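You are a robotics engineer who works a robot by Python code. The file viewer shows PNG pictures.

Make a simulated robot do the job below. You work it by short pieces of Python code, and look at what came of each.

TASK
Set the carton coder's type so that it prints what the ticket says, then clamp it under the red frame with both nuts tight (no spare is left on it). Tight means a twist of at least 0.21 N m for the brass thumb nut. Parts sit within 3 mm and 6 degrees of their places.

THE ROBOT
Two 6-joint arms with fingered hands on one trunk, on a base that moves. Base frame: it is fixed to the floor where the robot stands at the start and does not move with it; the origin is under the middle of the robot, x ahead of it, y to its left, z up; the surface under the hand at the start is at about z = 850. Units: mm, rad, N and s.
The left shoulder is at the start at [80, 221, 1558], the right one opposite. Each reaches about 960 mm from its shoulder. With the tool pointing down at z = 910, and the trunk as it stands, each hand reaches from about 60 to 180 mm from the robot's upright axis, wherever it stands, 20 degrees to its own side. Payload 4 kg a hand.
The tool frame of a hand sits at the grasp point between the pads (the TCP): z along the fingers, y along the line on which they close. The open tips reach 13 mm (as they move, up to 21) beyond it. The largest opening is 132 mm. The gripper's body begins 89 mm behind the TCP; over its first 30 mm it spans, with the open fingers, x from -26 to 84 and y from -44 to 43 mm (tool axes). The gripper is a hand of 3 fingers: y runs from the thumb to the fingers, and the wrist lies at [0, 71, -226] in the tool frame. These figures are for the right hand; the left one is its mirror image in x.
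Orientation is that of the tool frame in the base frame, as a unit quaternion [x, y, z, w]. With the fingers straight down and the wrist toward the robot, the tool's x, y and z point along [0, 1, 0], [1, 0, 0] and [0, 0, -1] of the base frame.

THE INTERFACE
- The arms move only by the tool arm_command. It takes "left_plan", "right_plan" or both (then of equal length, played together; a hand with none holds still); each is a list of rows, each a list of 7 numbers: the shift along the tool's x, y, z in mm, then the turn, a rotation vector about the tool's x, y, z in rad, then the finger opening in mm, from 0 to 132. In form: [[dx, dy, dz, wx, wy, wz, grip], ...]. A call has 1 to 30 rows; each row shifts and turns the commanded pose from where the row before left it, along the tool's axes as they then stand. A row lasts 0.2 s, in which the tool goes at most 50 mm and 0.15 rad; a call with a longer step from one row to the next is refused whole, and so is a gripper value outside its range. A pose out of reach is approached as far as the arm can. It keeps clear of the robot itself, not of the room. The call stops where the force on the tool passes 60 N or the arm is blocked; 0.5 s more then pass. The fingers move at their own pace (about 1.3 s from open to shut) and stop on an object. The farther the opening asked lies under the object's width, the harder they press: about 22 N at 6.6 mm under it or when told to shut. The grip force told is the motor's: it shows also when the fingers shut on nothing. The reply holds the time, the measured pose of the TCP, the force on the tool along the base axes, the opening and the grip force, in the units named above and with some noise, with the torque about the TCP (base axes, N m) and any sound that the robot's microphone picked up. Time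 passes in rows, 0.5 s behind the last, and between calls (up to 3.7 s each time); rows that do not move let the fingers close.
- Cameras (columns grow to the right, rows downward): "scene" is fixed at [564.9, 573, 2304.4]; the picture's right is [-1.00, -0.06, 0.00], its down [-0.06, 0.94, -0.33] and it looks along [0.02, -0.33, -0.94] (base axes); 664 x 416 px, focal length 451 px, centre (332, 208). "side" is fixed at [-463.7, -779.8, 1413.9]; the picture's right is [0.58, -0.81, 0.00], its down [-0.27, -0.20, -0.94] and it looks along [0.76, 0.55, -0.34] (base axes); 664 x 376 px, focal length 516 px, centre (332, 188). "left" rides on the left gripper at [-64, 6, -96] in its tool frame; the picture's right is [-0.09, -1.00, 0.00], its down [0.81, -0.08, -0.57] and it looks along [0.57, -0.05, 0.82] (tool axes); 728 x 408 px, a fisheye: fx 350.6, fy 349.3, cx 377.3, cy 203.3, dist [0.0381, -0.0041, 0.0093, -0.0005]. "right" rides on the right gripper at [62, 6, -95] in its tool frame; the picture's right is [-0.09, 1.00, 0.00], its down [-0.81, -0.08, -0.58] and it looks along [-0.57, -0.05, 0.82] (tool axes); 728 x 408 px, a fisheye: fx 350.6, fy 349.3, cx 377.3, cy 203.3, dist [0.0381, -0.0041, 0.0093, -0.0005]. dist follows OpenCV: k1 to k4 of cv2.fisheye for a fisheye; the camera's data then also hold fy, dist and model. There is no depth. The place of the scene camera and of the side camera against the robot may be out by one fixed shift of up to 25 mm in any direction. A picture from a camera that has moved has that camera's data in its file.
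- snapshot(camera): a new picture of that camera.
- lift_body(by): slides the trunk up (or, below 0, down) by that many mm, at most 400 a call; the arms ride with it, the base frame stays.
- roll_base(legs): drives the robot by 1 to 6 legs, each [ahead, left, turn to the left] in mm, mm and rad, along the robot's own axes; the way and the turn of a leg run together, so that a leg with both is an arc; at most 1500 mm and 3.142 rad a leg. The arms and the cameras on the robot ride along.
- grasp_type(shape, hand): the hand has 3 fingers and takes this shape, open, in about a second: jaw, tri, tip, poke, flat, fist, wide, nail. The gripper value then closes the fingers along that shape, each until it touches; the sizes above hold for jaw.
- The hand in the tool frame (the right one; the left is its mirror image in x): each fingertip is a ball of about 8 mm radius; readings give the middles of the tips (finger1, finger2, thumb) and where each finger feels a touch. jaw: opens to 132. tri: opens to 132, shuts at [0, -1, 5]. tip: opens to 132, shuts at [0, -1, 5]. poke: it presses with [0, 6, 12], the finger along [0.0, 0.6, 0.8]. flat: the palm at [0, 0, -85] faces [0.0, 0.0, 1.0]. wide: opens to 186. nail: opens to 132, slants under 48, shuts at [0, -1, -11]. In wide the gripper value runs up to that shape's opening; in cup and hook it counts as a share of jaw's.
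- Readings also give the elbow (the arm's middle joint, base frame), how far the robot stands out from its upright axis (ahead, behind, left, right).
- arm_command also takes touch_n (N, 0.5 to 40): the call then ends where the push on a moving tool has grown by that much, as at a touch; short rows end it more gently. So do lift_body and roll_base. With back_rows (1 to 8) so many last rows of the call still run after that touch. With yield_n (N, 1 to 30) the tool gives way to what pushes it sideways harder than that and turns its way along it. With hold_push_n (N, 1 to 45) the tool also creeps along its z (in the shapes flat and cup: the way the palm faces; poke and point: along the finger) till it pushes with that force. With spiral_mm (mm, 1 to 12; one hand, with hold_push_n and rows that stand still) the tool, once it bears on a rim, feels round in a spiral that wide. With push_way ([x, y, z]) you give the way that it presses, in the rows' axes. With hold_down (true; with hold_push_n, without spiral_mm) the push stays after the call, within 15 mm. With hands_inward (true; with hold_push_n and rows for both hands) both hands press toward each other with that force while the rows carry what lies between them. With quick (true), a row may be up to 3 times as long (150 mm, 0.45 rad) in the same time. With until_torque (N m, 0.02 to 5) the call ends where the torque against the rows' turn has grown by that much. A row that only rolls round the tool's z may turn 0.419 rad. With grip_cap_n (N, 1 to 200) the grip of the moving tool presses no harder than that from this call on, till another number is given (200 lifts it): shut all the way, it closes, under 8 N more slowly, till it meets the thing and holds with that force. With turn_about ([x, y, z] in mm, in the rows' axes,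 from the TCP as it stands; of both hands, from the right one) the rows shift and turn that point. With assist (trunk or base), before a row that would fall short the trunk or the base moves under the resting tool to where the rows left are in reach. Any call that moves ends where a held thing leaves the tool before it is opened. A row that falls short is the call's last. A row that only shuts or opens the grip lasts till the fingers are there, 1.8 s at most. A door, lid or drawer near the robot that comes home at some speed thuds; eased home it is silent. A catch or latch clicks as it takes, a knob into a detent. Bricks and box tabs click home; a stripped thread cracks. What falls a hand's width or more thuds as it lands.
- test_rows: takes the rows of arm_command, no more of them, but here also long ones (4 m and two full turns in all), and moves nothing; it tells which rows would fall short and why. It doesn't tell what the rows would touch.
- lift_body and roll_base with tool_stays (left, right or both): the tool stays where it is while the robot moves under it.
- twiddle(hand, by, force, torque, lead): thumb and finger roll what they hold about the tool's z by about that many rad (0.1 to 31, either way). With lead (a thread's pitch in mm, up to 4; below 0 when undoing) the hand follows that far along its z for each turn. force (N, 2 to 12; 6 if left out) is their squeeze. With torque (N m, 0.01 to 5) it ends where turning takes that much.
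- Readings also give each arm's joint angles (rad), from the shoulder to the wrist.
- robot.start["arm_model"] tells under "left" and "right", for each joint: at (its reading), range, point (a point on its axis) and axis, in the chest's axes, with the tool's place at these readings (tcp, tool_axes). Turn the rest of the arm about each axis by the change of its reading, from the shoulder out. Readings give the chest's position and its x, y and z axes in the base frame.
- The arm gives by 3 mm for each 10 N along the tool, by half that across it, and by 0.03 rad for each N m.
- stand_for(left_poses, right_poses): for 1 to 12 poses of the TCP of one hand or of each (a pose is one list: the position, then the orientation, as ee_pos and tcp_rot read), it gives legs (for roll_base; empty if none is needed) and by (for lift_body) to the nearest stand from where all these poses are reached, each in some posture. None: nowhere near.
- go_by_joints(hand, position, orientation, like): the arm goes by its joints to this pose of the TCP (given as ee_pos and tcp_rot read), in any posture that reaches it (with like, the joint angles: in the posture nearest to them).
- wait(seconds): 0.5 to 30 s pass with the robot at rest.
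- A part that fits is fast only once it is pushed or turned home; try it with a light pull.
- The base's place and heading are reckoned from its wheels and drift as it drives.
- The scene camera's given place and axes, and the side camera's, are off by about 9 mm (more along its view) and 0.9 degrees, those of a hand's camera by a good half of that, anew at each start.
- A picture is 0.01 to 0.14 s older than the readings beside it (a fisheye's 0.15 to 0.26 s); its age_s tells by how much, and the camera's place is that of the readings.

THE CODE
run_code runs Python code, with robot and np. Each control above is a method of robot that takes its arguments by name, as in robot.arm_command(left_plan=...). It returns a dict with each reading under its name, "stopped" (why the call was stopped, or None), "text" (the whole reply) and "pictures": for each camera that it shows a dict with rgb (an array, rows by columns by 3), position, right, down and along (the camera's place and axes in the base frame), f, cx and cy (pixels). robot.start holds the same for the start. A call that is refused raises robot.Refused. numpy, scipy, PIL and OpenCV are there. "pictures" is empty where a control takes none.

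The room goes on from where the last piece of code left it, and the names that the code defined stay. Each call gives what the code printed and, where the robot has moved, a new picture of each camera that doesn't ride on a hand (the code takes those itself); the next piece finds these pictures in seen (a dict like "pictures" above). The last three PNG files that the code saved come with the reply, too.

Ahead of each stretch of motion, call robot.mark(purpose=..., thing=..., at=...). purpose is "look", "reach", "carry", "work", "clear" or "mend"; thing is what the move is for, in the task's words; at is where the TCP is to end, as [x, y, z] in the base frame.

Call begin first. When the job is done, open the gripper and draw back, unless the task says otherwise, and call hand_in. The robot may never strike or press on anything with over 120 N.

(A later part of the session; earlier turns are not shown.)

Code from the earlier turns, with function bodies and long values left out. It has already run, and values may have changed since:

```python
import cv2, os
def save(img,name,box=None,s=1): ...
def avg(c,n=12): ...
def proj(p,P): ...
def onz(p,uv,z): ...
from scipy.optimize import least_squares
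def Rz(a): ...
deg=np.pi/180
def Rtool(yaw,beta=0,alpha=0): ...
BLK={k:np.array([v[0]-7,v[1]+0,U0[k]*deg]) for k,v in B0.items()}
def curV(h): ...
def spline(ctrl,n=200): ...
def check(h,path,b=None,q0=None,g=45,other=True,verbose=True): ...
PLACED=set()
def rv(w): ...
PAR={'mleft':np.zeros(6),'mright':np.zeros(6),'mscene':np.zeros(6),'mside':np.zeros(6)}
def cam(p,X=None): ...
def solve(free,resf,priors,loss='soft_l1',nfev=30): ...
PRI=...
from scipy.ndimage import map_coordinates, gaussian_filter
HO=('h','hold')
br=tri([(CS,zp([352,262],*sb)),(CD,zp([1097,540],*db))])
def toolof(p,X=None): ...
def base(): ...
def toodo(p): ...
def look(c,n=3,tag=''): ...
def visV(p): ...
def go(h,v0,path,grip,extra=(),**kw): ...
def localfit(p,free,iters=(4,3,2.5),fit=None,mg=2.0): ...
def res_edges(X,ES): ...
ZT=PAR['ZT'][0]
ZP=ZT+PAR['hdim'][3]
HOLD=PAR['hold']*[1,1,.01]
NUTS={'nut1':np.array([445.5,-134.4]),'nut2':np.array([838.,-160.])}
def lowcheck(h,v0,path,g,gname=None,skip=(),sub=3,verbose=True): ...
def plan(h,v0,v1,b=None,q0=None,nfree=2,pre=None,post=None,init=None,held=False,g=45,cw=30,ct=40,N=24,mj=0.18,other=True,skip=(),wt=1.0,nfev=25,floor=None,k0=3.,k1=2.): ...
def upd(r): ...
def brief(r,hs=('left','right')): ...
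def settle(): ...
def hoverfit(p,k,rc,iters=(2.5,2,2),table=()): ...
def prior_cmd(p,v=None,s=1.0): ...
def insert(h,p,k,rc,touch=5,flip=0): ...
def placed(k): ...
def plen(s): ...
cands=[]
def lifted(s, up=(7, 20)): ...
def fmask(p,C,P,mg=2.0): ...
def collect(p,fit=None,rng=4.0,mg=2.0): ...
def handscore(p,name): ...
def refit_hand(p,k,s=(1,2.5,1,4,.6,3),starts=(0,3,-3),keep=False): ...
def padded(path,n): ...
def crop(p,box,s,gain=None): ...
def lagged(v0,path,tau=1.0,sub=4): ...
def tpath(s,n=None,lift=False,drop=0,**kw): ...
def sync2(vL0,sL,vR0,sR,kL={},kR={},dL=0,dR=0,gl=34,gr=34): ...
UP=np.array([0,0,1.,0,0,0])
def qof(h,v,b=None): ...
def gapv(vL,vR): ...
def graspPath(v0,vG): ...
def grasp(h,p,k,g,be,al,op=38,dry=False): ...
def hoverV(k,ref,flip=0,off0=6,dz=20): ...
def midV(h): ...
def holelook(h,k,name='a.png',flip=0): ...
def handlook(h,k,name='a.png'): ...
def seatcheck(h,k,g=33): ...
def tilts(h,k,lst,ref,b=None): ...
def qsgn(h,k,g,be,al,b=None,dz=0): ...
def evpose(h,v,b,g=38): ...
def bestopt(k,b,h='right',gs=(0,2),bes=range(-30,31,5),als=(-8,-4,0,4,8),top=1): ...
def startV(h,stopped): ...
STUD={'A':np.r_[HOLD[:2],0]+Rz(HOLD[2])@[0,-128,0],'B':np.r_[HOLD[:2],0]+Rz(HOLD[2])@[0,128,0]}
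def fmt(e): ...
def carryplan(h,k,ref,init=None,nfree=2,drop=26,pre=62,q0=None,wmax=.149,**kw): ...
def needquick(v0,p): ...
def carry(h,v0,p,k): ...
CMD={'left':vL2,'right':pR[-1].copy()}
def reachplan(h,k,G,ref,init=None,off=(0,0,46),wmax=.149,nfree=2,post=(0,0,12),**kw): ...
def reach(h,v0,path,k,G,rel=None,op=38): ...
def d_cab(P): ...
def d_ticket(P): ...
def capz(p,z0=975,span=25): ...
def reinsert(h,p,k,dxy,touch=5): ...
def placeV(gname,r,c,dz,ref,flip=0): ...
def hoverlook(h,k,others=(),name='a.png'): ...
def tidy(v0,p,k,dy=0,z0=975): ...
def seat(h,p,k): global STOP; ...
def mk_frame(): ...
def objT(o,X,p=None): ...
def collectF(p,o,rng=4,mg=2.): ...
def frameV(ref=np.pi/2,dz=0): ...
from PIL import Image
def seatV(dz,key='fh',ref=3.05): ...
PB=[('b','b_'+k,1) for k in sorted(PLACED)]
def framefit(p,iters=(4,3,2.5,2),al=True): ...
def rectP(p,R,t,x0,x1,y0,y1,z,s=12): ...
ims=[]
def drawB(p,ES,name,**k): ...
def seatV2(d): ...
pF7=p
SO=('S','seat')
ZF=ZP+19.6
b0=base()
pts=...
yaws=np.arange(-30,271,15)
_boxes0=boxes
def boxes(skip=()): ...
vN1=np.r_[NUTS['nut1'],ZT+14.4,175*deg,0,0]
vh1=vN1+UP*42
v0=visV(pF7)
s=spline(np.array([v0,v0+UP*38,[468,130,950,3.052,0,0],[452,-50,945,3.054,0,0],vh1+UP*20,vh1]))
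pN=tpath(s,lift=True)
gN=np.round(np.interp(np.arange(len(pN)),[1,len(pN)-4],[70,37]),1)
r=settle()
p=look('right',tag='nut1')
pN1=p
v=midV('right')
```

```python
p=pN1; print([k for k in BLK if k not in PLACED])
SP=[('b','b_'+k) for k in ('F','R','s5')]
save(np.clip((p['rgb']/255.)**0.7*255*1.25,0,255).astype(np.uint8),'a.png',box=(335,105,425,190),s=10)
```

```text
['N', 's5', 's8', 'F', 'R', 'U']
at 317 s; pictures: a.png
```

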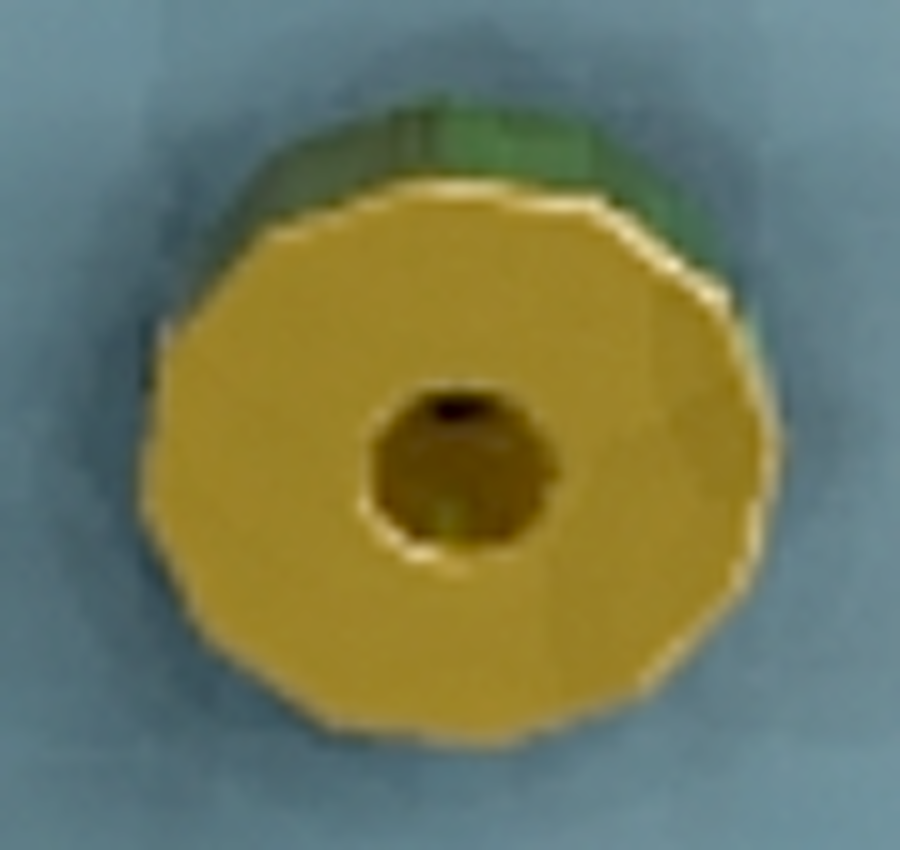

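```python
p=pN1; p['objs']=[('b','b_'+k,0) for k in ('F','R','s5')]+[HO,SO]+PB
ES,sd=localfit(p,[p['id']],iters=(4,3,2.5),fit=p['objs'][:4]); print(visV(p)[:3].round(1),(visV(p)[3:]/deg).round(2),sd[p['id']].round(2))
def nutpts(Rn,rh,n=5):
    a=np.arange(12)*np.pi/6; nrm=np.c_[np.cos(a),np.sin(a)]; tg=np.c_[-np.sin(a),np.cos(a)]; s=np.linspace(-.68,.68,n)*Rn*np.tan(np.pi/12)
    P=(nrm[:,None]*Rn+tg[:,None]*s[None,:,None]).reshape(-1,2); N=np.repeat(nrm,n,0)
    b=np.arange(24)*np.pi/12; return np.vstack([P,rh*np.c_[np.cos(b),np.sin(b)]]),np.vstack([N,-np.c_[np.cos(b),np.sin(b)]]),np.r_[np.zeros(len(P)),np.ones(24)]>0
def nutfit(p,T,x0,sig,rngs=(7,4,3,2.5),name=None,mg=1.5,hole=True):
    # T(x)->(R,t,Rn,rh): top face; flats' normals at k*30 deg of R's x axis
    C=cam(p); ye=gaussian_filter(p['f32'][...,0]-p['f32'][...,2],0.6); x=np.array(x0,float); x0=x.copy()
    def pr(x):
        R,t,Rn,rh=T(x); P,N,H=nutpts(Rn,rh); P3=np.c_[P,0*P[:,0]]@R.T+t; return P3,np.c_[N,0*N[:,0]]@R.T,H
    for rng in rngs:
        P3,N3,H=pr(x); uv=proj(C,P3); tg=proj(C,P3+np.cross(T(x)[0][:,2],N3)*.3)-uv; n=np.c_[tg[:,1],-tg[:,0]]; n/=np.linalg.norm(n,axis=1)[:,None]; n*=np.sign((n*(proj(C,P3+N3*.3)-uv)).sum(1))[:,None]
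        s=np.arange(-rng-.5,rng+.51,.25); Q=uv[:,None]+s[None,:,None]*n[:,None]; I=map_coordinates(ye,[Q[...,1],Q[...,0]],order=1,mode='nearest'); G=I[:,:-4]-I[:,4:]; s=s[2:-2]
        i=(G*np.exp(-.5*(s/rng)**2)).argmax(1); ar=np.arange(len(i)); ok=(i>0)&(i<len(s)-1); i=np.clip(i,1,len(s)-2); a,b_,c=G[ar,i-1],G[ar,i],G[ar,i+1]
        m=uv+(s[i]+.25*np.clip(.5*(a-c)/np.minimum(a-2*b_+c,-1e-6),-1,1))[:,None]*n; ok&=(b_>5)&~fmask(p,C,P3,mg)
        if not hole or rng>4: ok&=~H
        def f(x):
            r=((proj(C,pr(x)[0])-m)*n).sum(1)[ok]/np.where(H[ok],.6,.35); r=np.sign(r)*np.sqrt(2*np.log1p(r*r/2)); return np.r_[r,(x-x0)/sig]
        so=least_squares(f,x); x=so.x
    r=((proj(C,pr(x)[0])-m)*n).sum(1); sd=np.sqrt(np.diag(np.linalg.inv(so.jac.T@so.jac)))
    if name:
        c=uv.mean(0).astype(int); w=62; S=7; im=cv2.resize(np.clip((p['rgb'][max(c[1]-w,0):c[1]+w,c[0]-w:c[0]+w]/255.)**.7*300,0,255).astype(np.uint8),None,fx=S,fy=S,interpolation=cv2.INTER_CUBIC)
        for u,o,e in zip((proj(C,pr(x)[0])-[c[0]-w,max(c[1]-w,0)]+.5)*S,ok,r): cv2.circle(im,(int(u[0]),int(u[1])),2,(90,90,255) if not o else (0,255,0) if abs(e)<.8 else (255,0,0),-1)
        Image.fromarray(im).save(name)
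    print('  nut',x.round(2),'sd',sd.round(2),'n',ok.sum(),'med',np.median(np.abs(r[ok])).round(2)); return x
HN=14.
c=onz(cam(p),np.array([381,151.]),ZT+HN); print(c)
best_=None
for a in (0,10,20):
    x=nutfit(p,lambda x:(Rz(x[2]*deg),np.r_[x[:2],ZT+HN],x[3],x[4]),[c[0],c[1],a,13.5,4],np.array([3,3,20,1,1.]),name='a.png')
xN1=x
C=cam(p)
for u in ([378,114.6],[394,116.5]): print([ (np.linalg.norm(onz(C,np.array(u),z)[:2]-x[:2])).round(2) for z in (ZT-2,ZT,ZT+2,ZT+4)])
```

```text
('b', 'b_F', 0) 26 / 33 median px 0.41 inl 0.96
    ('b', 'b_R', 0) 67 / 74 median px 0.33 inl 0.99
    ('b', 'b_s5', 0) 62 / 71 median px 0.27 inl 0.97
    ('h', 'hold') 47 / 47 median px 0.19 inl 1.0
[ 444.3 -134.2  906.2] [174.67  -0.25   0.02] [0.2  0.48 0.45 0.67 0.37 0.45]
[ 442.95143519 -135.05980773  864.5399361 ]
  nut [ 443.18 -134.74    9.94   14.68    4.05] sd [0.03 0.03 0.74 0.02 0.07] n 84 med 0.14
  nut [ 443.19 -134.78   10.43   14.7     4.04] sd [0.03 0.03 0.75 0.02 0.06] n 84 med 0.16
  nut [ 443.19 -134.78   10.51   14.7     4.03] sd [0.03 0.03 0.74 0.02 0.07] n 84 med 0.16
[np.float64(12.62), np.float64(13.37), np.float64(14.11), np.float64(14.85)]
[np.float64(13.35), np.float64(13.97), np.float64(14.6), np.float64(15.25)]
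at 317 s; pictures: a.png
```

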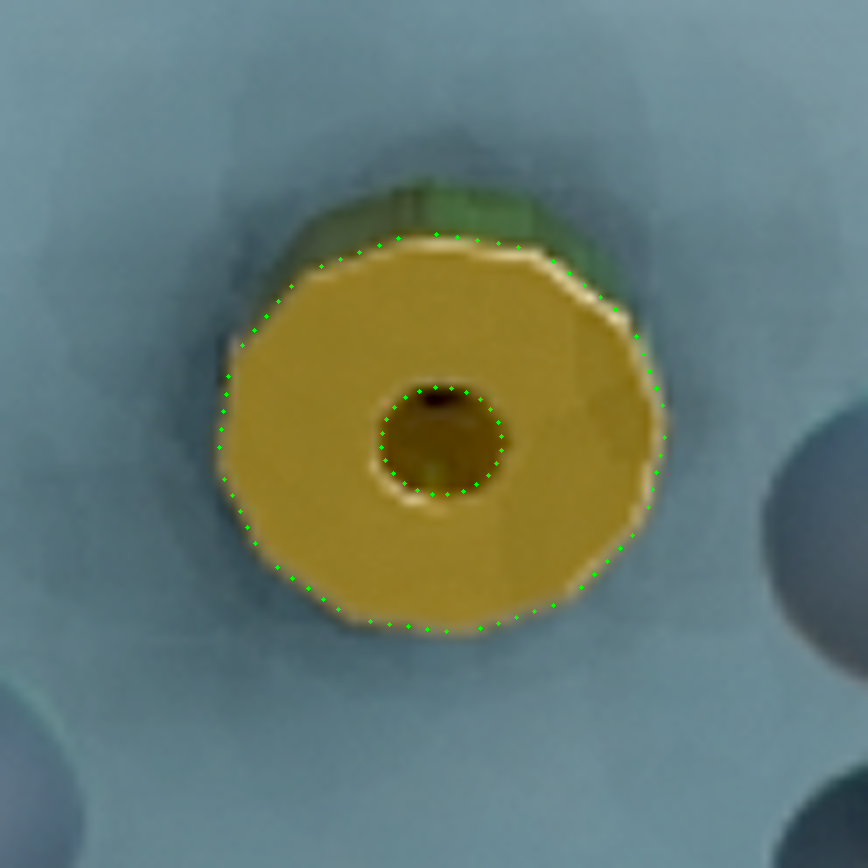

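```python
ps=look('side',n=6); pc=look('scene',n=6)
def br(a,g=.7,k=300): return np.clip((np.clip(a,0,255)/255.)**g*k,0,255).astype(np.uint8)
A=cv2.resize(br(ps['f32'][230:260,322:354]),None,fx=20,fy=20,interpolation=cv2.INTER_CUBIC); B=cv2.resize(br(ps['f32'][185:215,408:440]),None,fx=20,fy=20,interpolation=cv2.INTER_CUBIC)
Image.fromarray(np.hstack([A,B])).save('a.png')
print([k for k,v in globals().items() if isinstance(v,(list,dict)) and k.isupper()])
allp=[(k,v) for k,v in globals().items() if isinstance(v,dict) and 'f32' in v]
print([k for k,v in allp])
```

```text
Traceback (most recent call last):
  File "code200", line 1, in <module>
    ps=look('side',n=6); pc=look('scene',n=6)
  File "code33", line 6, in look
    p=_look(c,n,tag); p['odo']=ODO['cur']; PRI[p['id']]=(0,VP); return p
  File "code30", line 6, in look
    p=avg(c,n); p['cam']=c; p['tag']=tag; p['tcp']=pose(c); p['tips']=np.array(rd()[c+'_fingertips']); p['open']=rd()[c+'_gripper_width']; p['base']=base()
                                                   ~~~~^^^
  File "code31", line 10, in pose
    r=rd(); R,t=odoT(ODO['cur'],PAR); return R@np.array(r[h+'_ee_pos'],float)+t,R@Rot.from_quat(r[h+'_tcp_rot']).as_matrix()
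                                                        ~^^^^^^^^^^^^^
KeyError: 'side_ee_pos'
at 317 s; pictures: none, as the robot has not moved
```

```python
ps=avg('side',8); pc=avg('scene',8); print(ps.keys())
def br(a,g=.7,k=300): return np.clip((np.clip(a,0,255)/255.)**g*k,0,255).astype(np.uint8)
I=ps['f32'] if 'f32' in ps else ps['rgb']
A=cv2.resize(br(I[230:260,322:354]),None,fx=20,fy=20,interpolation=cv2.INTER_CUBIC); B=cv2.resize(br(I[185:215,408:440]),None,fx=20,fy=20,interpolation=cv2.INTER_CUBIC)
Image.fromarray(np.hstack([A,B])).save('a.png')
allp={}
def scan(v,d=0):
    if isinstance(v,dict):
        if 'f32' in v and 'tcp' in v: allp[v['id']]=v
        elif d<2:
            for x in list(v.values()): scan(x,d+1)
    elif isinstance(v,(list,tuple)) and d<2 and len(v)<500:
        for x in v: scan(x,d+1)
for k,v in list(globals().items()):
    if k not in('allp','__builtins__'): scan(v)
print(len(allp))
cands=[]
for k,p in allp.items():
    C=cam(p)
    for nm,c in (('n1',np.r_[443.2,-134.8,ZT+7]),('n2',np.r_[NUTS['nut2'],ZT+7])):
        d=c-C['position']; L=np.linalg.norm(d); u=proj(C,c[None])[0]
        if d@C['along']>0 and 20<u[0]<708 and 20<u[1]<388 and not fmask(p,C,c[None],10)[0]: cands.append((round(L),round(np.degrees(np.arcsin(-d[2]/L))),k,nm,u.round()))
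cands.sort(key=lambda c:c[0]*(1+max(c[1]-30,0)/25)); print(cands[:12])
ims=[]
for L,el,k,nm,u in cands[:8]:
    w=int(24*350/L); x,y=int(u[0]),int(u[1]); a=np.pad(allp[k]['f32'],((80,80),(80,80),(0,0)))[y+80-w:y+80+w,x+80-w:x+80+w]; ims.append(cv2.resize(br(a),(350,350),interpolation=cv2.INTER_CUBIC))
Image.fromarray(np.vstack([np.hstack(ims[:4]),np.hstack(ims[4:])])).save('b.png')
```

```text
dict_keys(['position', 'right', 'down', 'along', 'f', 'cx', 'cy', 'age_s', 'rgb', 'f32'])
Traceback (most recent call last):
  File "code201", line 15, in <module>
    if k not in('allp','__builtins__'): scan(v)
                                        ~~~~^^^
  File "code201", line 9, in scan
    if 'f32' in v and 'tcp' in v: allp[v['id']]=v
                                       ~^^^^^^
KeyError: 'id'
at 317 s; pictures: a.png
```

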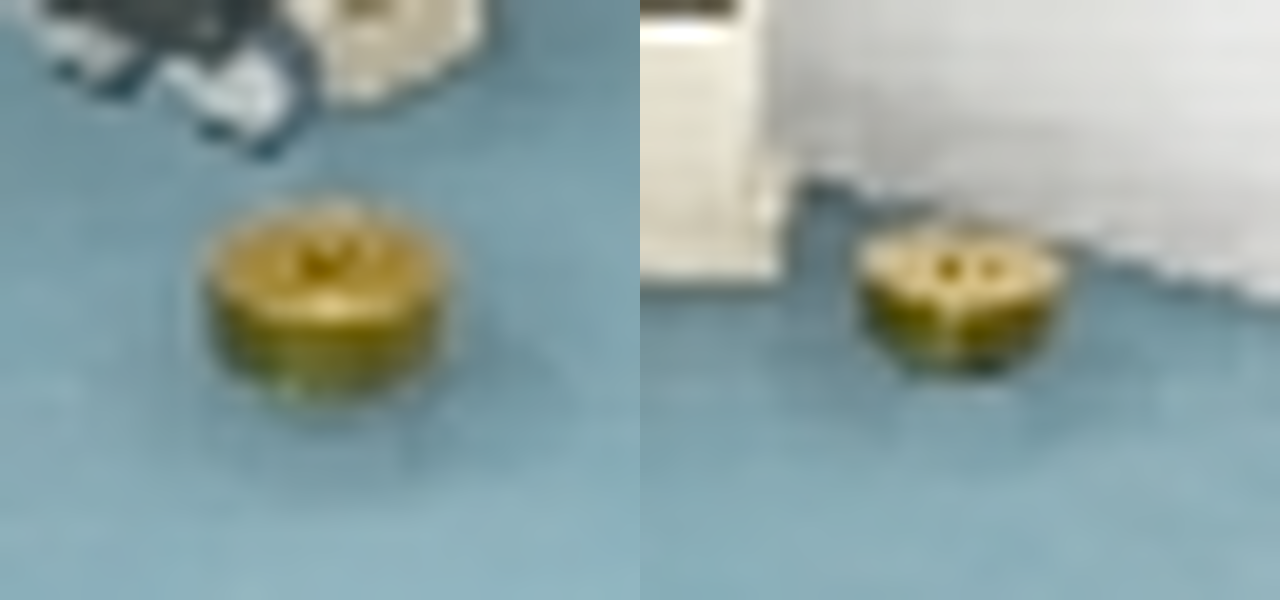

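```python
allp={}
def scan(v,d=0):
    if isinstance(v,dict):
        if 'f32' in v and 'tcp' in v:
            if 'id' in v and 'odo' in v: allp[v['id']]=v
        elif d<2:
            for x in list(v.values()): scan(x,d+1)
    elif isinstance(v,(list,tuple)) and d<2 and len(v)<500:
        for x in v: scan(x,d+1)
for k,v in list(globals().items()):
    if k not in('allp','__builtins__'): scan(v)
print(len(allp))
cands=[]
for k,p in allp.items():
    try: C=cam(p)
    except Exception: continue
    for nm,c in (('n1',np.r_[443.2,-134.8,ZT+7]),('n2',np.r_[NUTS['nut2'],ZT+7])):
        d=c-C['position']; L=np.linalg.norm(d); u=proj(C,c[None])[0]
        if d@C['along']>0 and 20<u[0]<708 and 20<u[1]<388 and not fmask(p,C,c[None],10)[0]: cands.append((round(L),round(np.degrees(np.arcsin(-d[2]/L))),k,nm,u.round()))
cands.sort(key=lambda c:c[0]*(1+max(c[1]-30,0)/25)); print(cands[:12])
ims=[]
for L,el,k,nm,u in cands[:8]:
    w=int(24*350/L); x,y=int(u[0]),int(u[1]); a=np.pad(allp[k]['f32'],((80,80),(80,80),(0,0)))[y+80-w:y+80+w,x+80-w:x+80+w]; ims.append(cv2.resize(br(a),(350,350),interpolation=cv2.INTER_CUBIC))
Image.fromarray(np.vstack([np.hstack(ims[:4]),np.hstack(ims[4:])])).save('b.png')
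```

```text
94
[(233, 31, 'v29', 'n2', array([122., 216.])), (231, 36, 'v78', 'n2', array([ 88., 186.])), (236, 36, 'v53', 'n1', array([372., 326.])), (199, 44, 'v86', 'n1', array([647.,  89.])), (191, 46, 'v41', 'n1', array([182., 216.])), (182, 49, 'v82', 'n2', array([220., 200.])), (352, 29, 'v11', 'n1', array([706., 225.])), (262, 41, 'v27', 'n2', array([149., 160.])), (171, 65, 'v97', 'n1', array([381., 145.])), (263, 45, 'v77', 'n2', array([134., 150.])), (265, 45, 'v52', 'n1', array([359., 277.])), (231, 52, 'v85', 'n1', array([596.,  68.]))]
at 317 s; pictures: b.png
```

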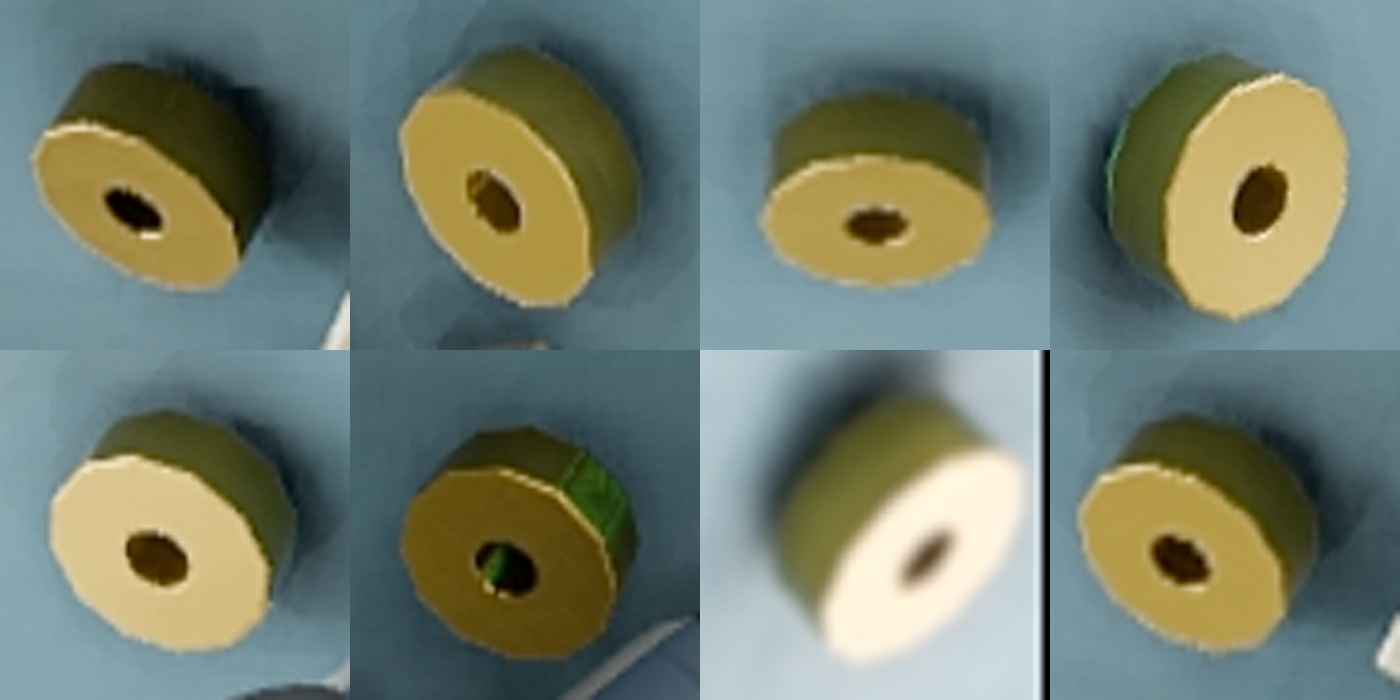

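```python
import io,contextlib
def quiet(f,*a,**k):
    with contextlib.redirect_stdout(io.StringIO()): return f(*a,**k)
for nm,ks,c0 in (('n1',['v53','v86','v41','v85','v52','v97'],[443.2,-134.8]),('n2',['v29','v78','v82','v27','v77'],NUTS['nut2'])):
    rays=[]
    for k in ks:
        p=allp[k]; x=np.r_[c0,10,14.7,4]
        for _ in range(2): x=quiet(nutfit,p,lambda x:(Rz(x[2]*deg),np.r_[x[:2],ZT+14],x[3],x[4]),x,np.array([5,5,20,1,1.]),rngs=(8,5,3,2.5))
        C=cam(p); c=np.r_[x[:2],ZT+14]; d=c-C['position']; d/=np.linalg.norm(d); rays.append((c,d)); print(nm,k,p['cam'],x.round(2),d.round(2))
    A=sum(np.eye(3)-np.outer(d,d) for c,d in rays); b_=sum((np.eye(3)-np.outer(d,d))@c for c,d in rays); X=np.linalg.solve(A,b_); print(nm,(X-[0,0,ZT]).round(2),[np.linalg.norm(np.cross(X-c,d)).round(2) for c,d in rays])
ims=[]
for k in ('v53','v41','v29','v78'):
    p=allp[k]; c0=[443.2,-134.8] if k in('v53','v41') else NUTS['nut2']; x=np.r_[c0,10,14.7,4]
    for _ in range(2): x=quiet(nutfit,p,lambda x:(Rz(x[2]*deg),np.r_[x[:2],ZT+14],x[3],x[4]),x,np.array([5,5,20,1,1.]),rngs=(8,5,3,2.5))
    C=cam(p); u=proj(C,np.r_[x[:2],ZT+8][None])[0].astype(int); w=36; S=6; im=cv2.resize(br(p['f32'][u[1]-w:u[1]+w,u[0]-w:u[0]+w]),None,fx=S,fy=S,interpolation=cv2.INTER_CUBIC)
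    a=(x[2]+15+np.arange(13)*30)*deg
    for z,col in ((14,(0,255,0)),(4,(255,0,0)),(0,(0,0,255))):
        P=np.c_[x[0]+x[3]/np.cos(15*deg)*np.cos(a),x[1]+x[3]/np.cos(15*deg)*np.sin(a),0*a+ZT+z]
        for q_ in (proj(C,P)-(u-w)+.5)*S: cv2.circle(im,(int(q_[0]),int(q_[1])),2,col,-1)
    ims.append(im)
Image.fromarray(np.vstack([np.hstack(ims[:2]),np.hstack(ims[2:])])).save('b.png')
```

```text
n1 v53 right [ 443.73 -135.55   10.82   14.56    3.8 ] [ 0.66 -0.49 -0.57]
n1 v86 right [ 443.94 -135.     11.4    14.69    4.16] [-0.44  0.59 -0.68]
n1 v41 right [ 442.85 -134.23   10.83   14.69    3.97] [ 0.25 -0.67 -0.7 ]
n1 v85 right [ 443.85 -135.38   10.88   14.63    4.13] [-0.38  0.51 -0.77]
n1 v52 right [ 444.84 -135.99   12.44   14.67    3.8 ] [ 0.59 -0.42 -0.69]
n1 v97 right [ 443.19 -134.78   10.42   14.71    4.04] [ 0.08  0.44 -0.89]
n1 [ 443.6  -135.13   14.09] [np.float64(0.29), np.float64(0.37), np.float64(0.92), np.float64(0.34), np.float64(0.97), np.float64(0.5)]
n2 v29 right [ 844.16 -161.56   16.6    14.44    3.82] [ 0.3  -0.81 -0.5 ]
n2 v78 right [ 845.44 -161.83   19.47   14.6     4.16] [ 0.61  0.55 -0.57]
n2 v82 right [ 847.04 -159.03   18.16   14.8     4.14] [ 0.55  0.39 -0.74]
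n2 v27 right [ 844.8  -163.19   18.08   14.63    3.87] [ 0.25 -0.73 -0.63]
n2 v77 right [ 845.49 -161.52   20.29   14.65    4.09] [ 0.53  0.49 -0.69]
n2 [ 844.75 -161.53   14.92] [np.float64(1.05), np.float64(0.9), np.float64(1.96), np.float64(0.58), np.float64(0.58)]
at 317 s; pictures: b.png
```

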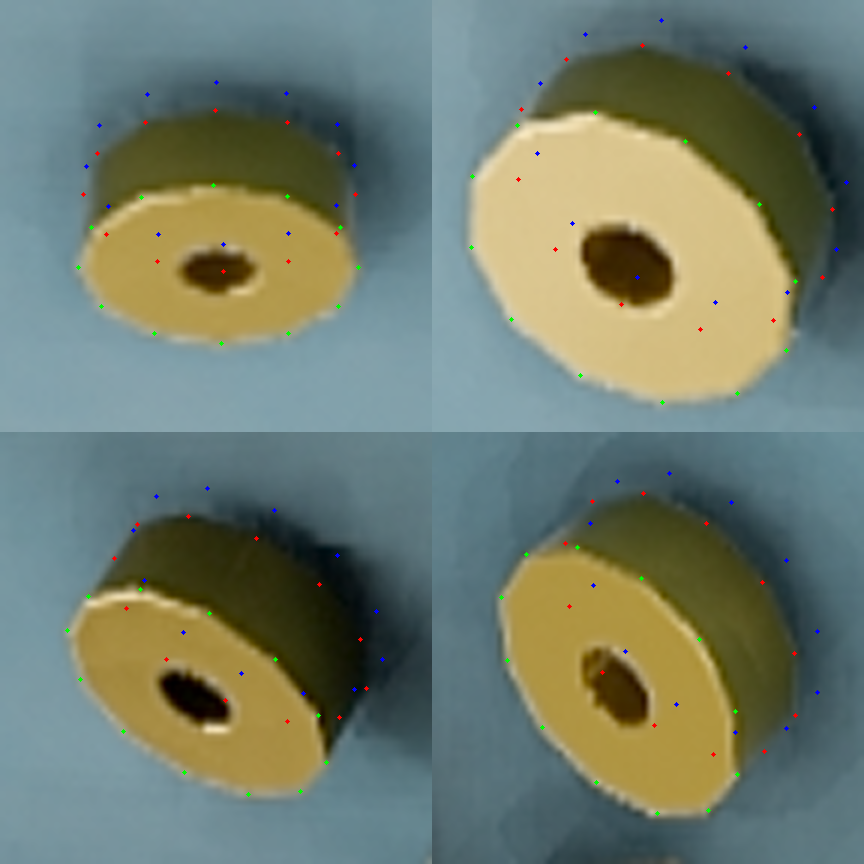

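```python
def nutV(x,ref,zc=9.9,off=(-0.35,1.3)):
    yaw=x[2]*deg; yaw+=np.round((ref-yaw)/(30*deg))*30*deg; R=Rtool(yaw,0,0)
    return np.r_[np.r_[x[:2],ZT+zc+4.6]-R@[-off[0],off[1],0],yaw,0,0]
v0=visV(pN1); vG=nutV(xN1,190*deg); pth=graspPath(v0,vG); print(vG[:3].round(1),vG[3]/deg); check('right',pth,g=38); lowcheck('right',v0,pth,38)
print(needquick(v0,pth))
r=go('right',v0,pth,[38]*5,extra=[[0,0,0,0,0,0,38]]); CMD['right']=vG.copy(); brief(r,('right',))
p=look('right',tag='nut1b'); pN1b=p; v=midV('right'); v[2]-=2.3-1; prior_cmd(p,v)
def nutH(p,x0,sig=(3,3,3,20,.02,.02),**k):
    t,R=toolof(p); return nutfit(p,lambda x:(R@rv(np.r_[x[4:6],0]*deg)@np.diag([1,-1,-1.])@Rz(x[3]*deg),t+R@x[:3],14.68,4.04),x0,np.array(sig),**k)
x=nutH(p,[0,1.3,0.5,0,0,0],name='a.png',rngs=(8,5,3,2.5))
```

```text
[ 444.4 -134.2  865. ] 190.51128583915013
right rows 5 joint margins [0.8  0.44 0.49 2.19 0.93 1.01] max dq [0.04 0.02 0.04 0.02 0.12 0.11] 
  clear wall/ticket/column/table/other [392. 162. 127.   2. 439.] at [0 4 0 4 0] q end [-1.01 -0.7   0.    1.97 -0.66 -0.88 -1.98]
  near: {('hand', 'nut1'): (3.7, 3.7)}
{}
t 318.5 stopped None chest z 1543.7
  right [ 446.4 -135.2  865. ] [190.8  -0.3  -0.1] F [-0.6, -0.1, 3.4] M [-0.07, 0.05, -0.01] w 36.6 gf 0.0 q [-0.984, -0.686, 0.0, 1.953, -0.653, -0.85, -2.005] touch [[12.8, 25.5, 15.6], [-7.7, 26.1, 14.9], [4.3, -30.9, 15.1]]
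    right reading - commanded [ 2. -1. -0.] [ 0.3 -0.3 -0.1]
  nut [0.07 1.25 0.79 0.29 0.   0.  ] sd [0.1  0.03 0.15 0.62 0.02 0.02] n 84 med 0.19
at 319 s; pictures: scene, side, a.png
```

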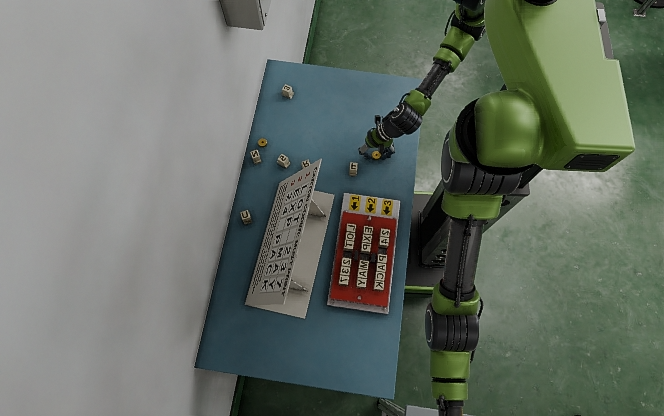

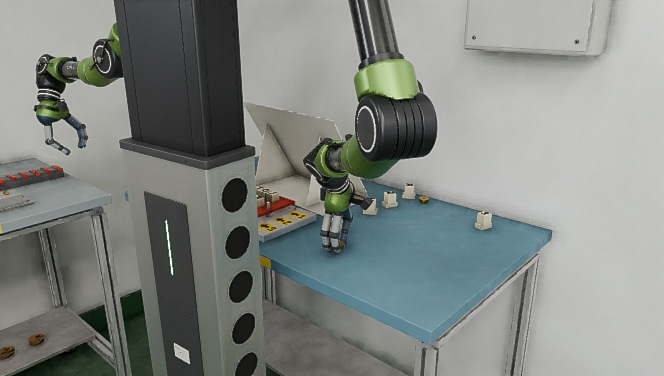

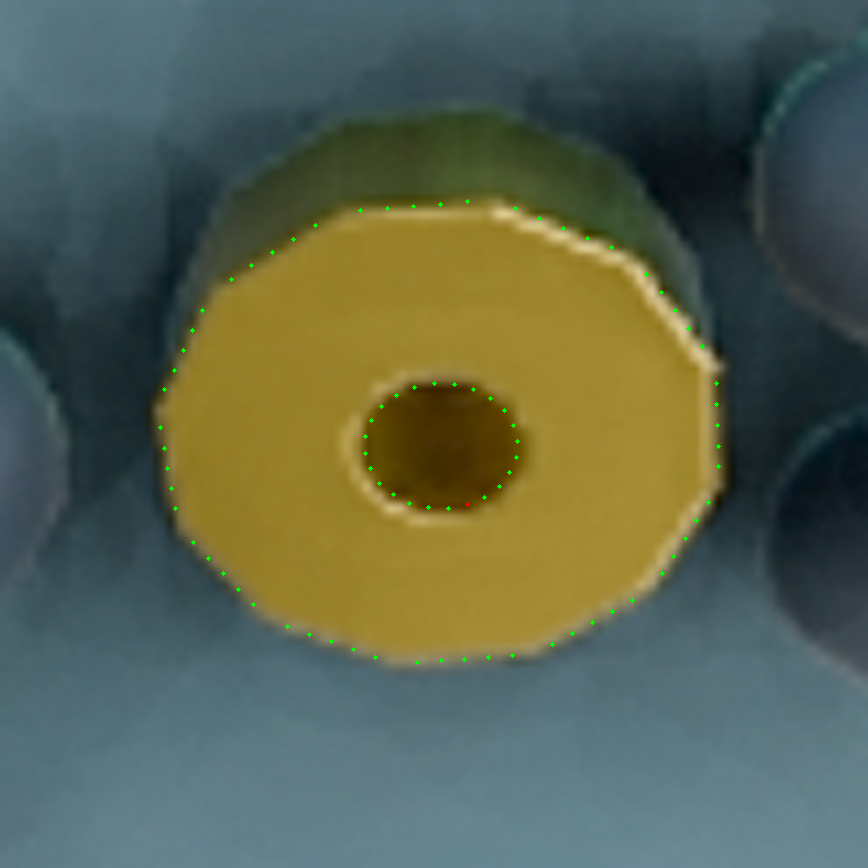

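```python
r=upd(robot.arm_command(right_plan=[[0,0,-2,0,0,0,33],[0,0,0,0,0,0,14]],grip_cap_n=10)); r=settle(); brief(r,('right',)); print(r['right_fingertips'])
p=look('right',tag='nut1c'); pN1c=p; v=curV('right'); v[:3]+=np.array([444.4,-134.2,865.2])-[446.4,-135.2,865.0]; v[3:]=(v[3:]+vG[3:])/2; prior_cmd(p,v); vN1c=v
xH=nutH(p,[0,1.3,1.5,0,0,0],name='a.png',rngs=(8,5,3,2.5))
save(p['rgb'],'b.png',s=2)
```

```text
t 320.0 stopped None chest z 1543.6
  right [ 445.4 -134.8  864.9] [190.8  -0.3  -0.1] F [-0.03, 0.0, 0.2] M [-0.01, 0.01, 0.03] w 26.1 gf 9.9 q [-0.993, -0.689, 0.0, 1.958, -0.654, -0.855, -1.997] touch [[7.8, 14.4, 5.0], [-7.0, 14.7, 3.0], [-1.2, -12.3, 2.9]]
[[11.9, 19.2, 5.3], [-11.8, 19.2, 4.2], [0.4, -19.7, 2.2]]
  nut [ 0.42  1.96 -0.16  3.22  0.   -0.  ] sd [0.14 0.04 0.2  0.91 0.02 0.02] n 66 med 0.28
at 320 s; pictures: scene, side, a.png, b.png
```

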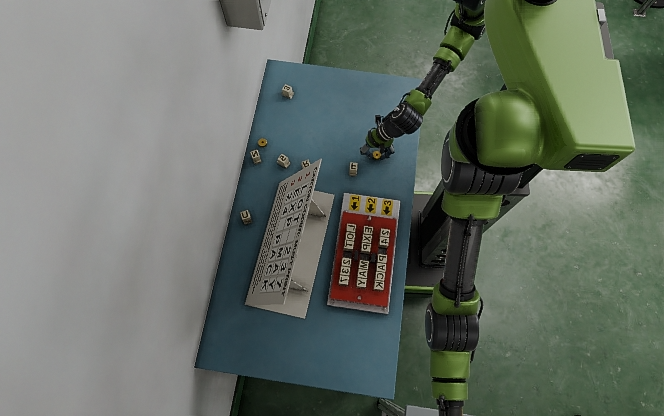

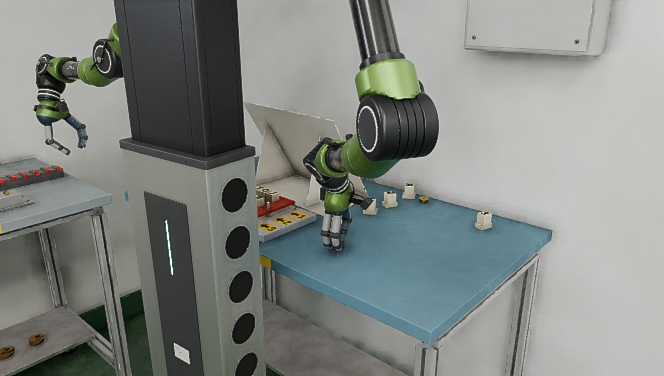

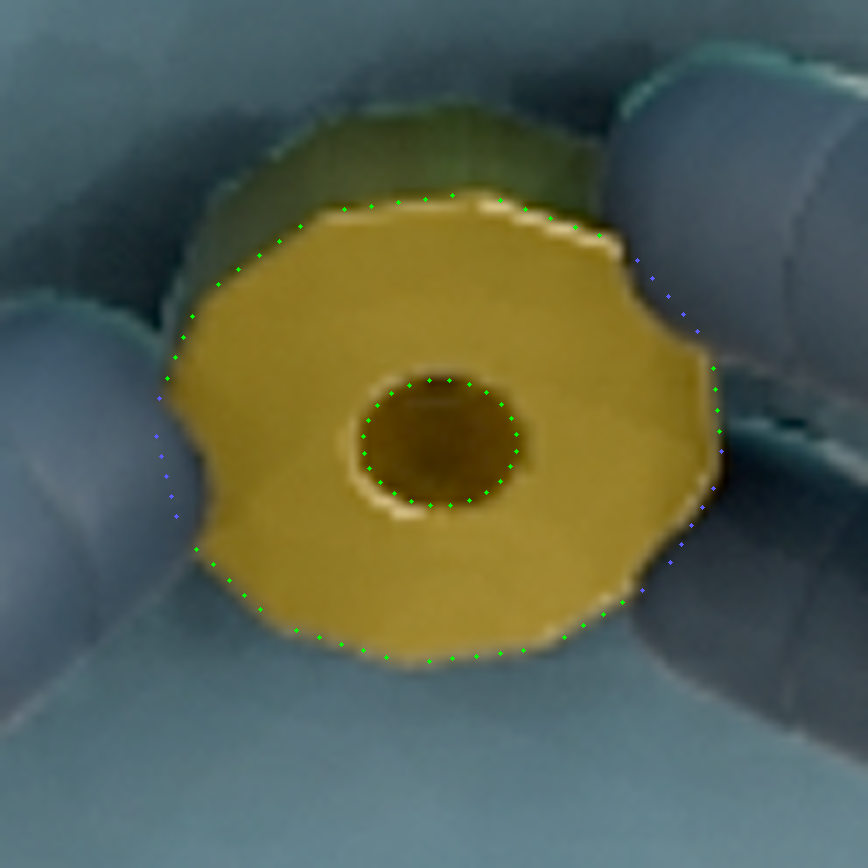

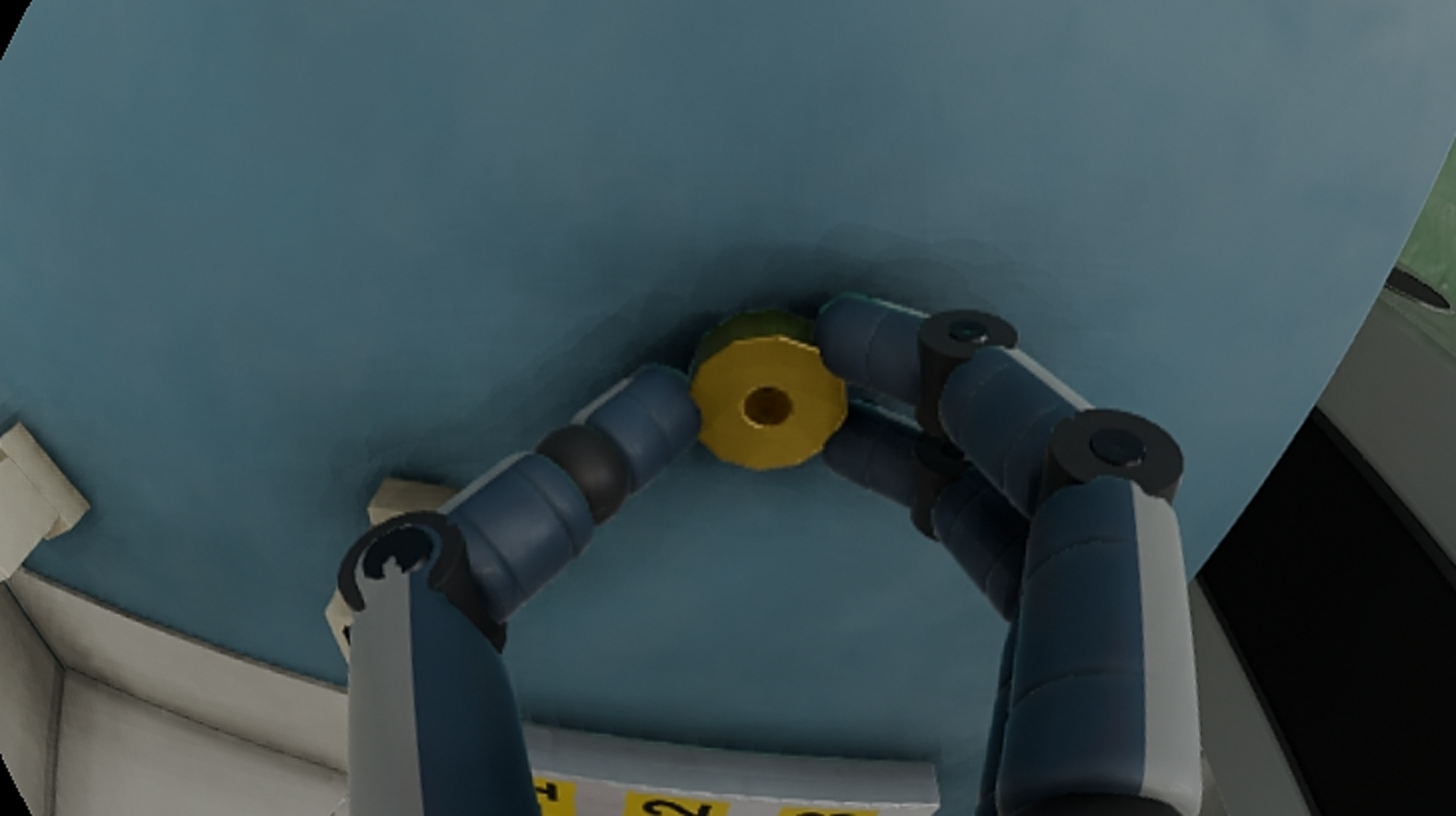

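```python
x=nutH(pN1c,xH,sig=(3,3,3,20,4,4),rngs=(3,2.5))
ZS=ZP+39.7
def studV(k,xH,dz,yaw,b=0,a=0):
    # nut's underside dz above the stud's top
    R=Rtool(yaw,b,a); ax=R@rv(np.r_[xH[4:6],0]*deg)@[0,0,1.]
    return np.r_[np.r_[STUD[k][:2],ZS+dz]-ax*14-R@xH[:3],yaw,b,a]
vA0=vN1c.copy(); vhA=studV('A',xH,30,186*deg)
s=spline(np.array([vA0,vA0+UP*70,np.r_[455,-10,975,188*deg,0,0],vhA+UP*14,vhA])); pth=tpath(s,lift=True); check('right',pth,g=26); lowcheck('right',vA0,pth,26,skip=('nut1',)); print(pth[:,:3].round())
robot.mark(purpose='carry',thing='brass thumb nut',at=toodo(studV('A',xH,-2,186*deg)))
r=go('right',vA0,pth,[14]*len(pth)); r=settle(); CMD['right']=vhA.copy(); brief(r,('right',))
p=look('right',tag='studA'); pA1=p; v=midV('right'); v[2]-=1.5; prior_cmd(p,v); save(p['rgb'],'a.png',s=2)
```

```text
nut [ 0.1   1.99  0.37  2.79  2.05 -0.49] sd [0.23 0.04 0.35 0.78 0.4  0.41] n 67 med 0.21
right rows 11 joint margins [0.52 0.43 0.39 2.21 0.51 0.97] max dq [0.09 0.11 0.08 0.02 0.15 0.02] 
  clear wall/ticket/column/table/other [396. 120. 103.   9. 240.] at [10  6 10  0 10] q end [-1.35 -0.09  0.    1.81 -0.65 -1.48 -1.92]
  near: {}
[[ 443. -134.  872.]
 [ 443. -134.  885.]
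 [ 444. -127.  904.]
 [ 446. -101.  934.]
 [ 450.  -65.  951.]
 [ 453.  -26.  961.]
 [ 457.   14.  965.]
 [ 461.   54.  966.]
 [ 464.   84.  964.]
 [ 466.  104.  959.]
 [ 466.  110.  952.]]
t 323.3 stopped None chest z 1543.2
  right [467.1 107.9 953.7] [186.2  -0.3  -0.2] F [-0.01, -0.15, -0.71] M [-0.02, -0.02, 0.03] w 25.0 gf 10.0 q [-1.337, -0.094, 0.0, 1.813, -0.649, -1.471, -1.922] touch [[7.7, 14.3, 3.7], [-7.1, 14.1, 3.9], [-1.0, -11.8, 2.6]]
    right reading - commanded [ 1.  -2.3  1.7] [ 0.2 -0.3 -0.2]
at 323 s; pictures: scene, side, a.png
```

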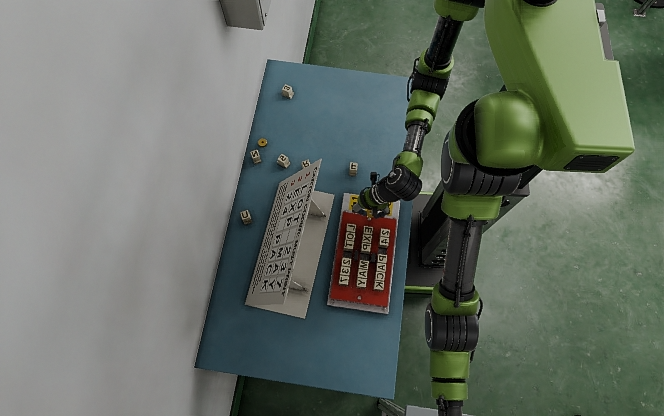

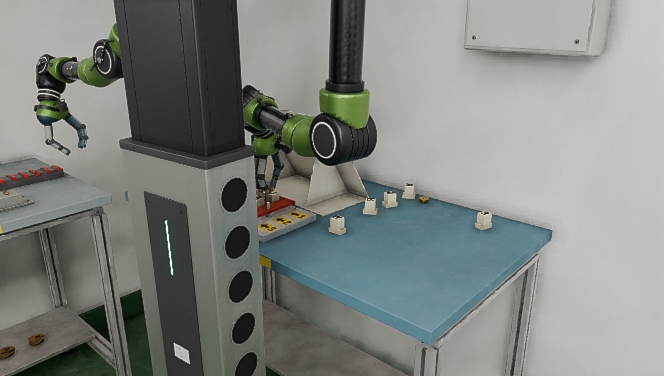

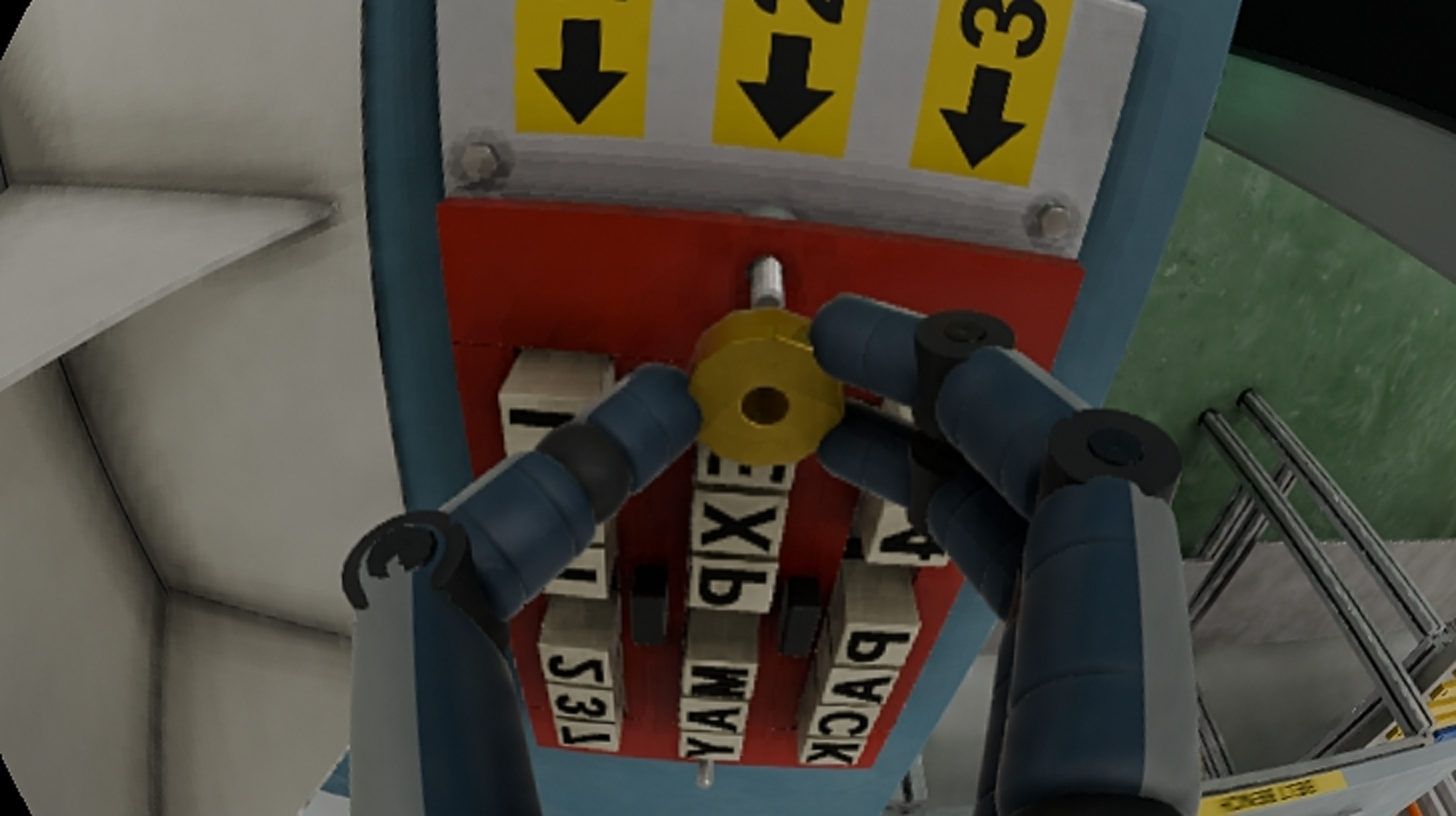

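```python
def nutmask(p,ES,R_=46):
    t,R=toolof(p); c=proj(cam(p),(t+R@np.array([0,2,5.]))[None])[0]
    for e in ES:
        k=np.linalg.norm(e['m']-c,axis=1)>R_
        for f in ('M','n','m','sig','K','pol'): e[f]=e[f][k]
    return ES
def holdfit(p,seat=False,iters=(6,4,3,2.5)):
    p['objs']=[SO,HO]+PB
    for rng in iters:
        ES=nutmask(p,collect(p,fit=PB+[HO],rng=min(rng,4),mg=2.5)+collectF(p,SO,rng)); sd=solve([p['id']]+(['seat'] if seat else []),lambda X:res_edges(X,ES)*0.6,PRI,nfev=8)
    r=res_edges(PAR,ES)*np.concatenate([e['sig'] for e in ES]); v=visV(p); print('  n',len(r),'med',np.median(np.abs(r)).round(2),'inl',(np.abs(r)<1).mean().round(2),'tool',v[:3].round(2),(v[3:]/deg).round(2)); 
    if seat: print('  seat',(PAR['seat']-np.r_[HOLD[:2],ZP,0,0,0]).round(2))
    return ES
def studpic(p,k,name,zs=(19.6,39.7),w=40,S=11,zc=30):
    C=cam(p); c=np.r_[STUD[k][:2],ZP]; u=proj(C,(c+[0,0,zc])[None])[0].astype(int); im=cv2.resize(br(p['f32'][u[1]-w:u[1]+w,u[0]-w:u[0]+w]),None,fx=S,fy=S,interpolation=cv2.INTER_CUBIC)
    a=np.arange(24)*np.pi/12
    for z in zs:
        for q_ in (proj(C,c+np.c_[4*np.cos(a),4*np.sin(a),0*a+z])-(u-w)+.5)*S: cv2.circle(im,(int(q_[0]),int(q_[1])),2,(0,255,0),-1)
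    Image.fromarray(im).save(name)
def nutrel(p,k,x):
    t,R=toolof(p); ax=R@rv(np.r_[x[4:6],0]*deg)@[0,0,1.]; b=t+R@x[:3]+ax*14; d=b-np.r_[STUD[k][:2],ZS]; print('  nut underside - stud top',d.round(2),'axis tilt',(ax[:2]/deg).round(1)); return d
p=pA1; PRI['seat']=(PAR['seat'].copy(),np.array([.5,.5,.5,.5,.5,.3]))
ES=holdfit(p); ES=holdfit(p,seat=True,iters=(3,2.5)); drawB(p,ES,'a.png',box=(170,0,600,400),s=3)
x=nutH(p,xH,sig=(3,3,3,20,3,3),rngs=(4,3,2.5),name='c.png'); nutrel(p,'A',x); xA1=x
studpic(p,'A','b.png')
```

```text
n 616 med 0.38 inl 0.86 tool [467.2  109.24 950.92] [186.17   0.07  -0.51]
  n 587 med 0.35 inl 0.87 tool [466.92 109.46 951.07] [186.12   0.37  -0.37]
  seat [ 0.32 -0.03 11.27 -0.94 -0.25  0.18]
  nut [ 0.15  1.42  1.    2.51  1.44 -0.06] sd [0.24 0.04 0.36 0.99 0.49 0.5 ] n 54 med 0.24
  nut underside - stud top [ 1.58 -0.37 27.91] axis tilt [ 1.1 -0.2]
at 323 s; pictures: a.png, c.png, b.png
```

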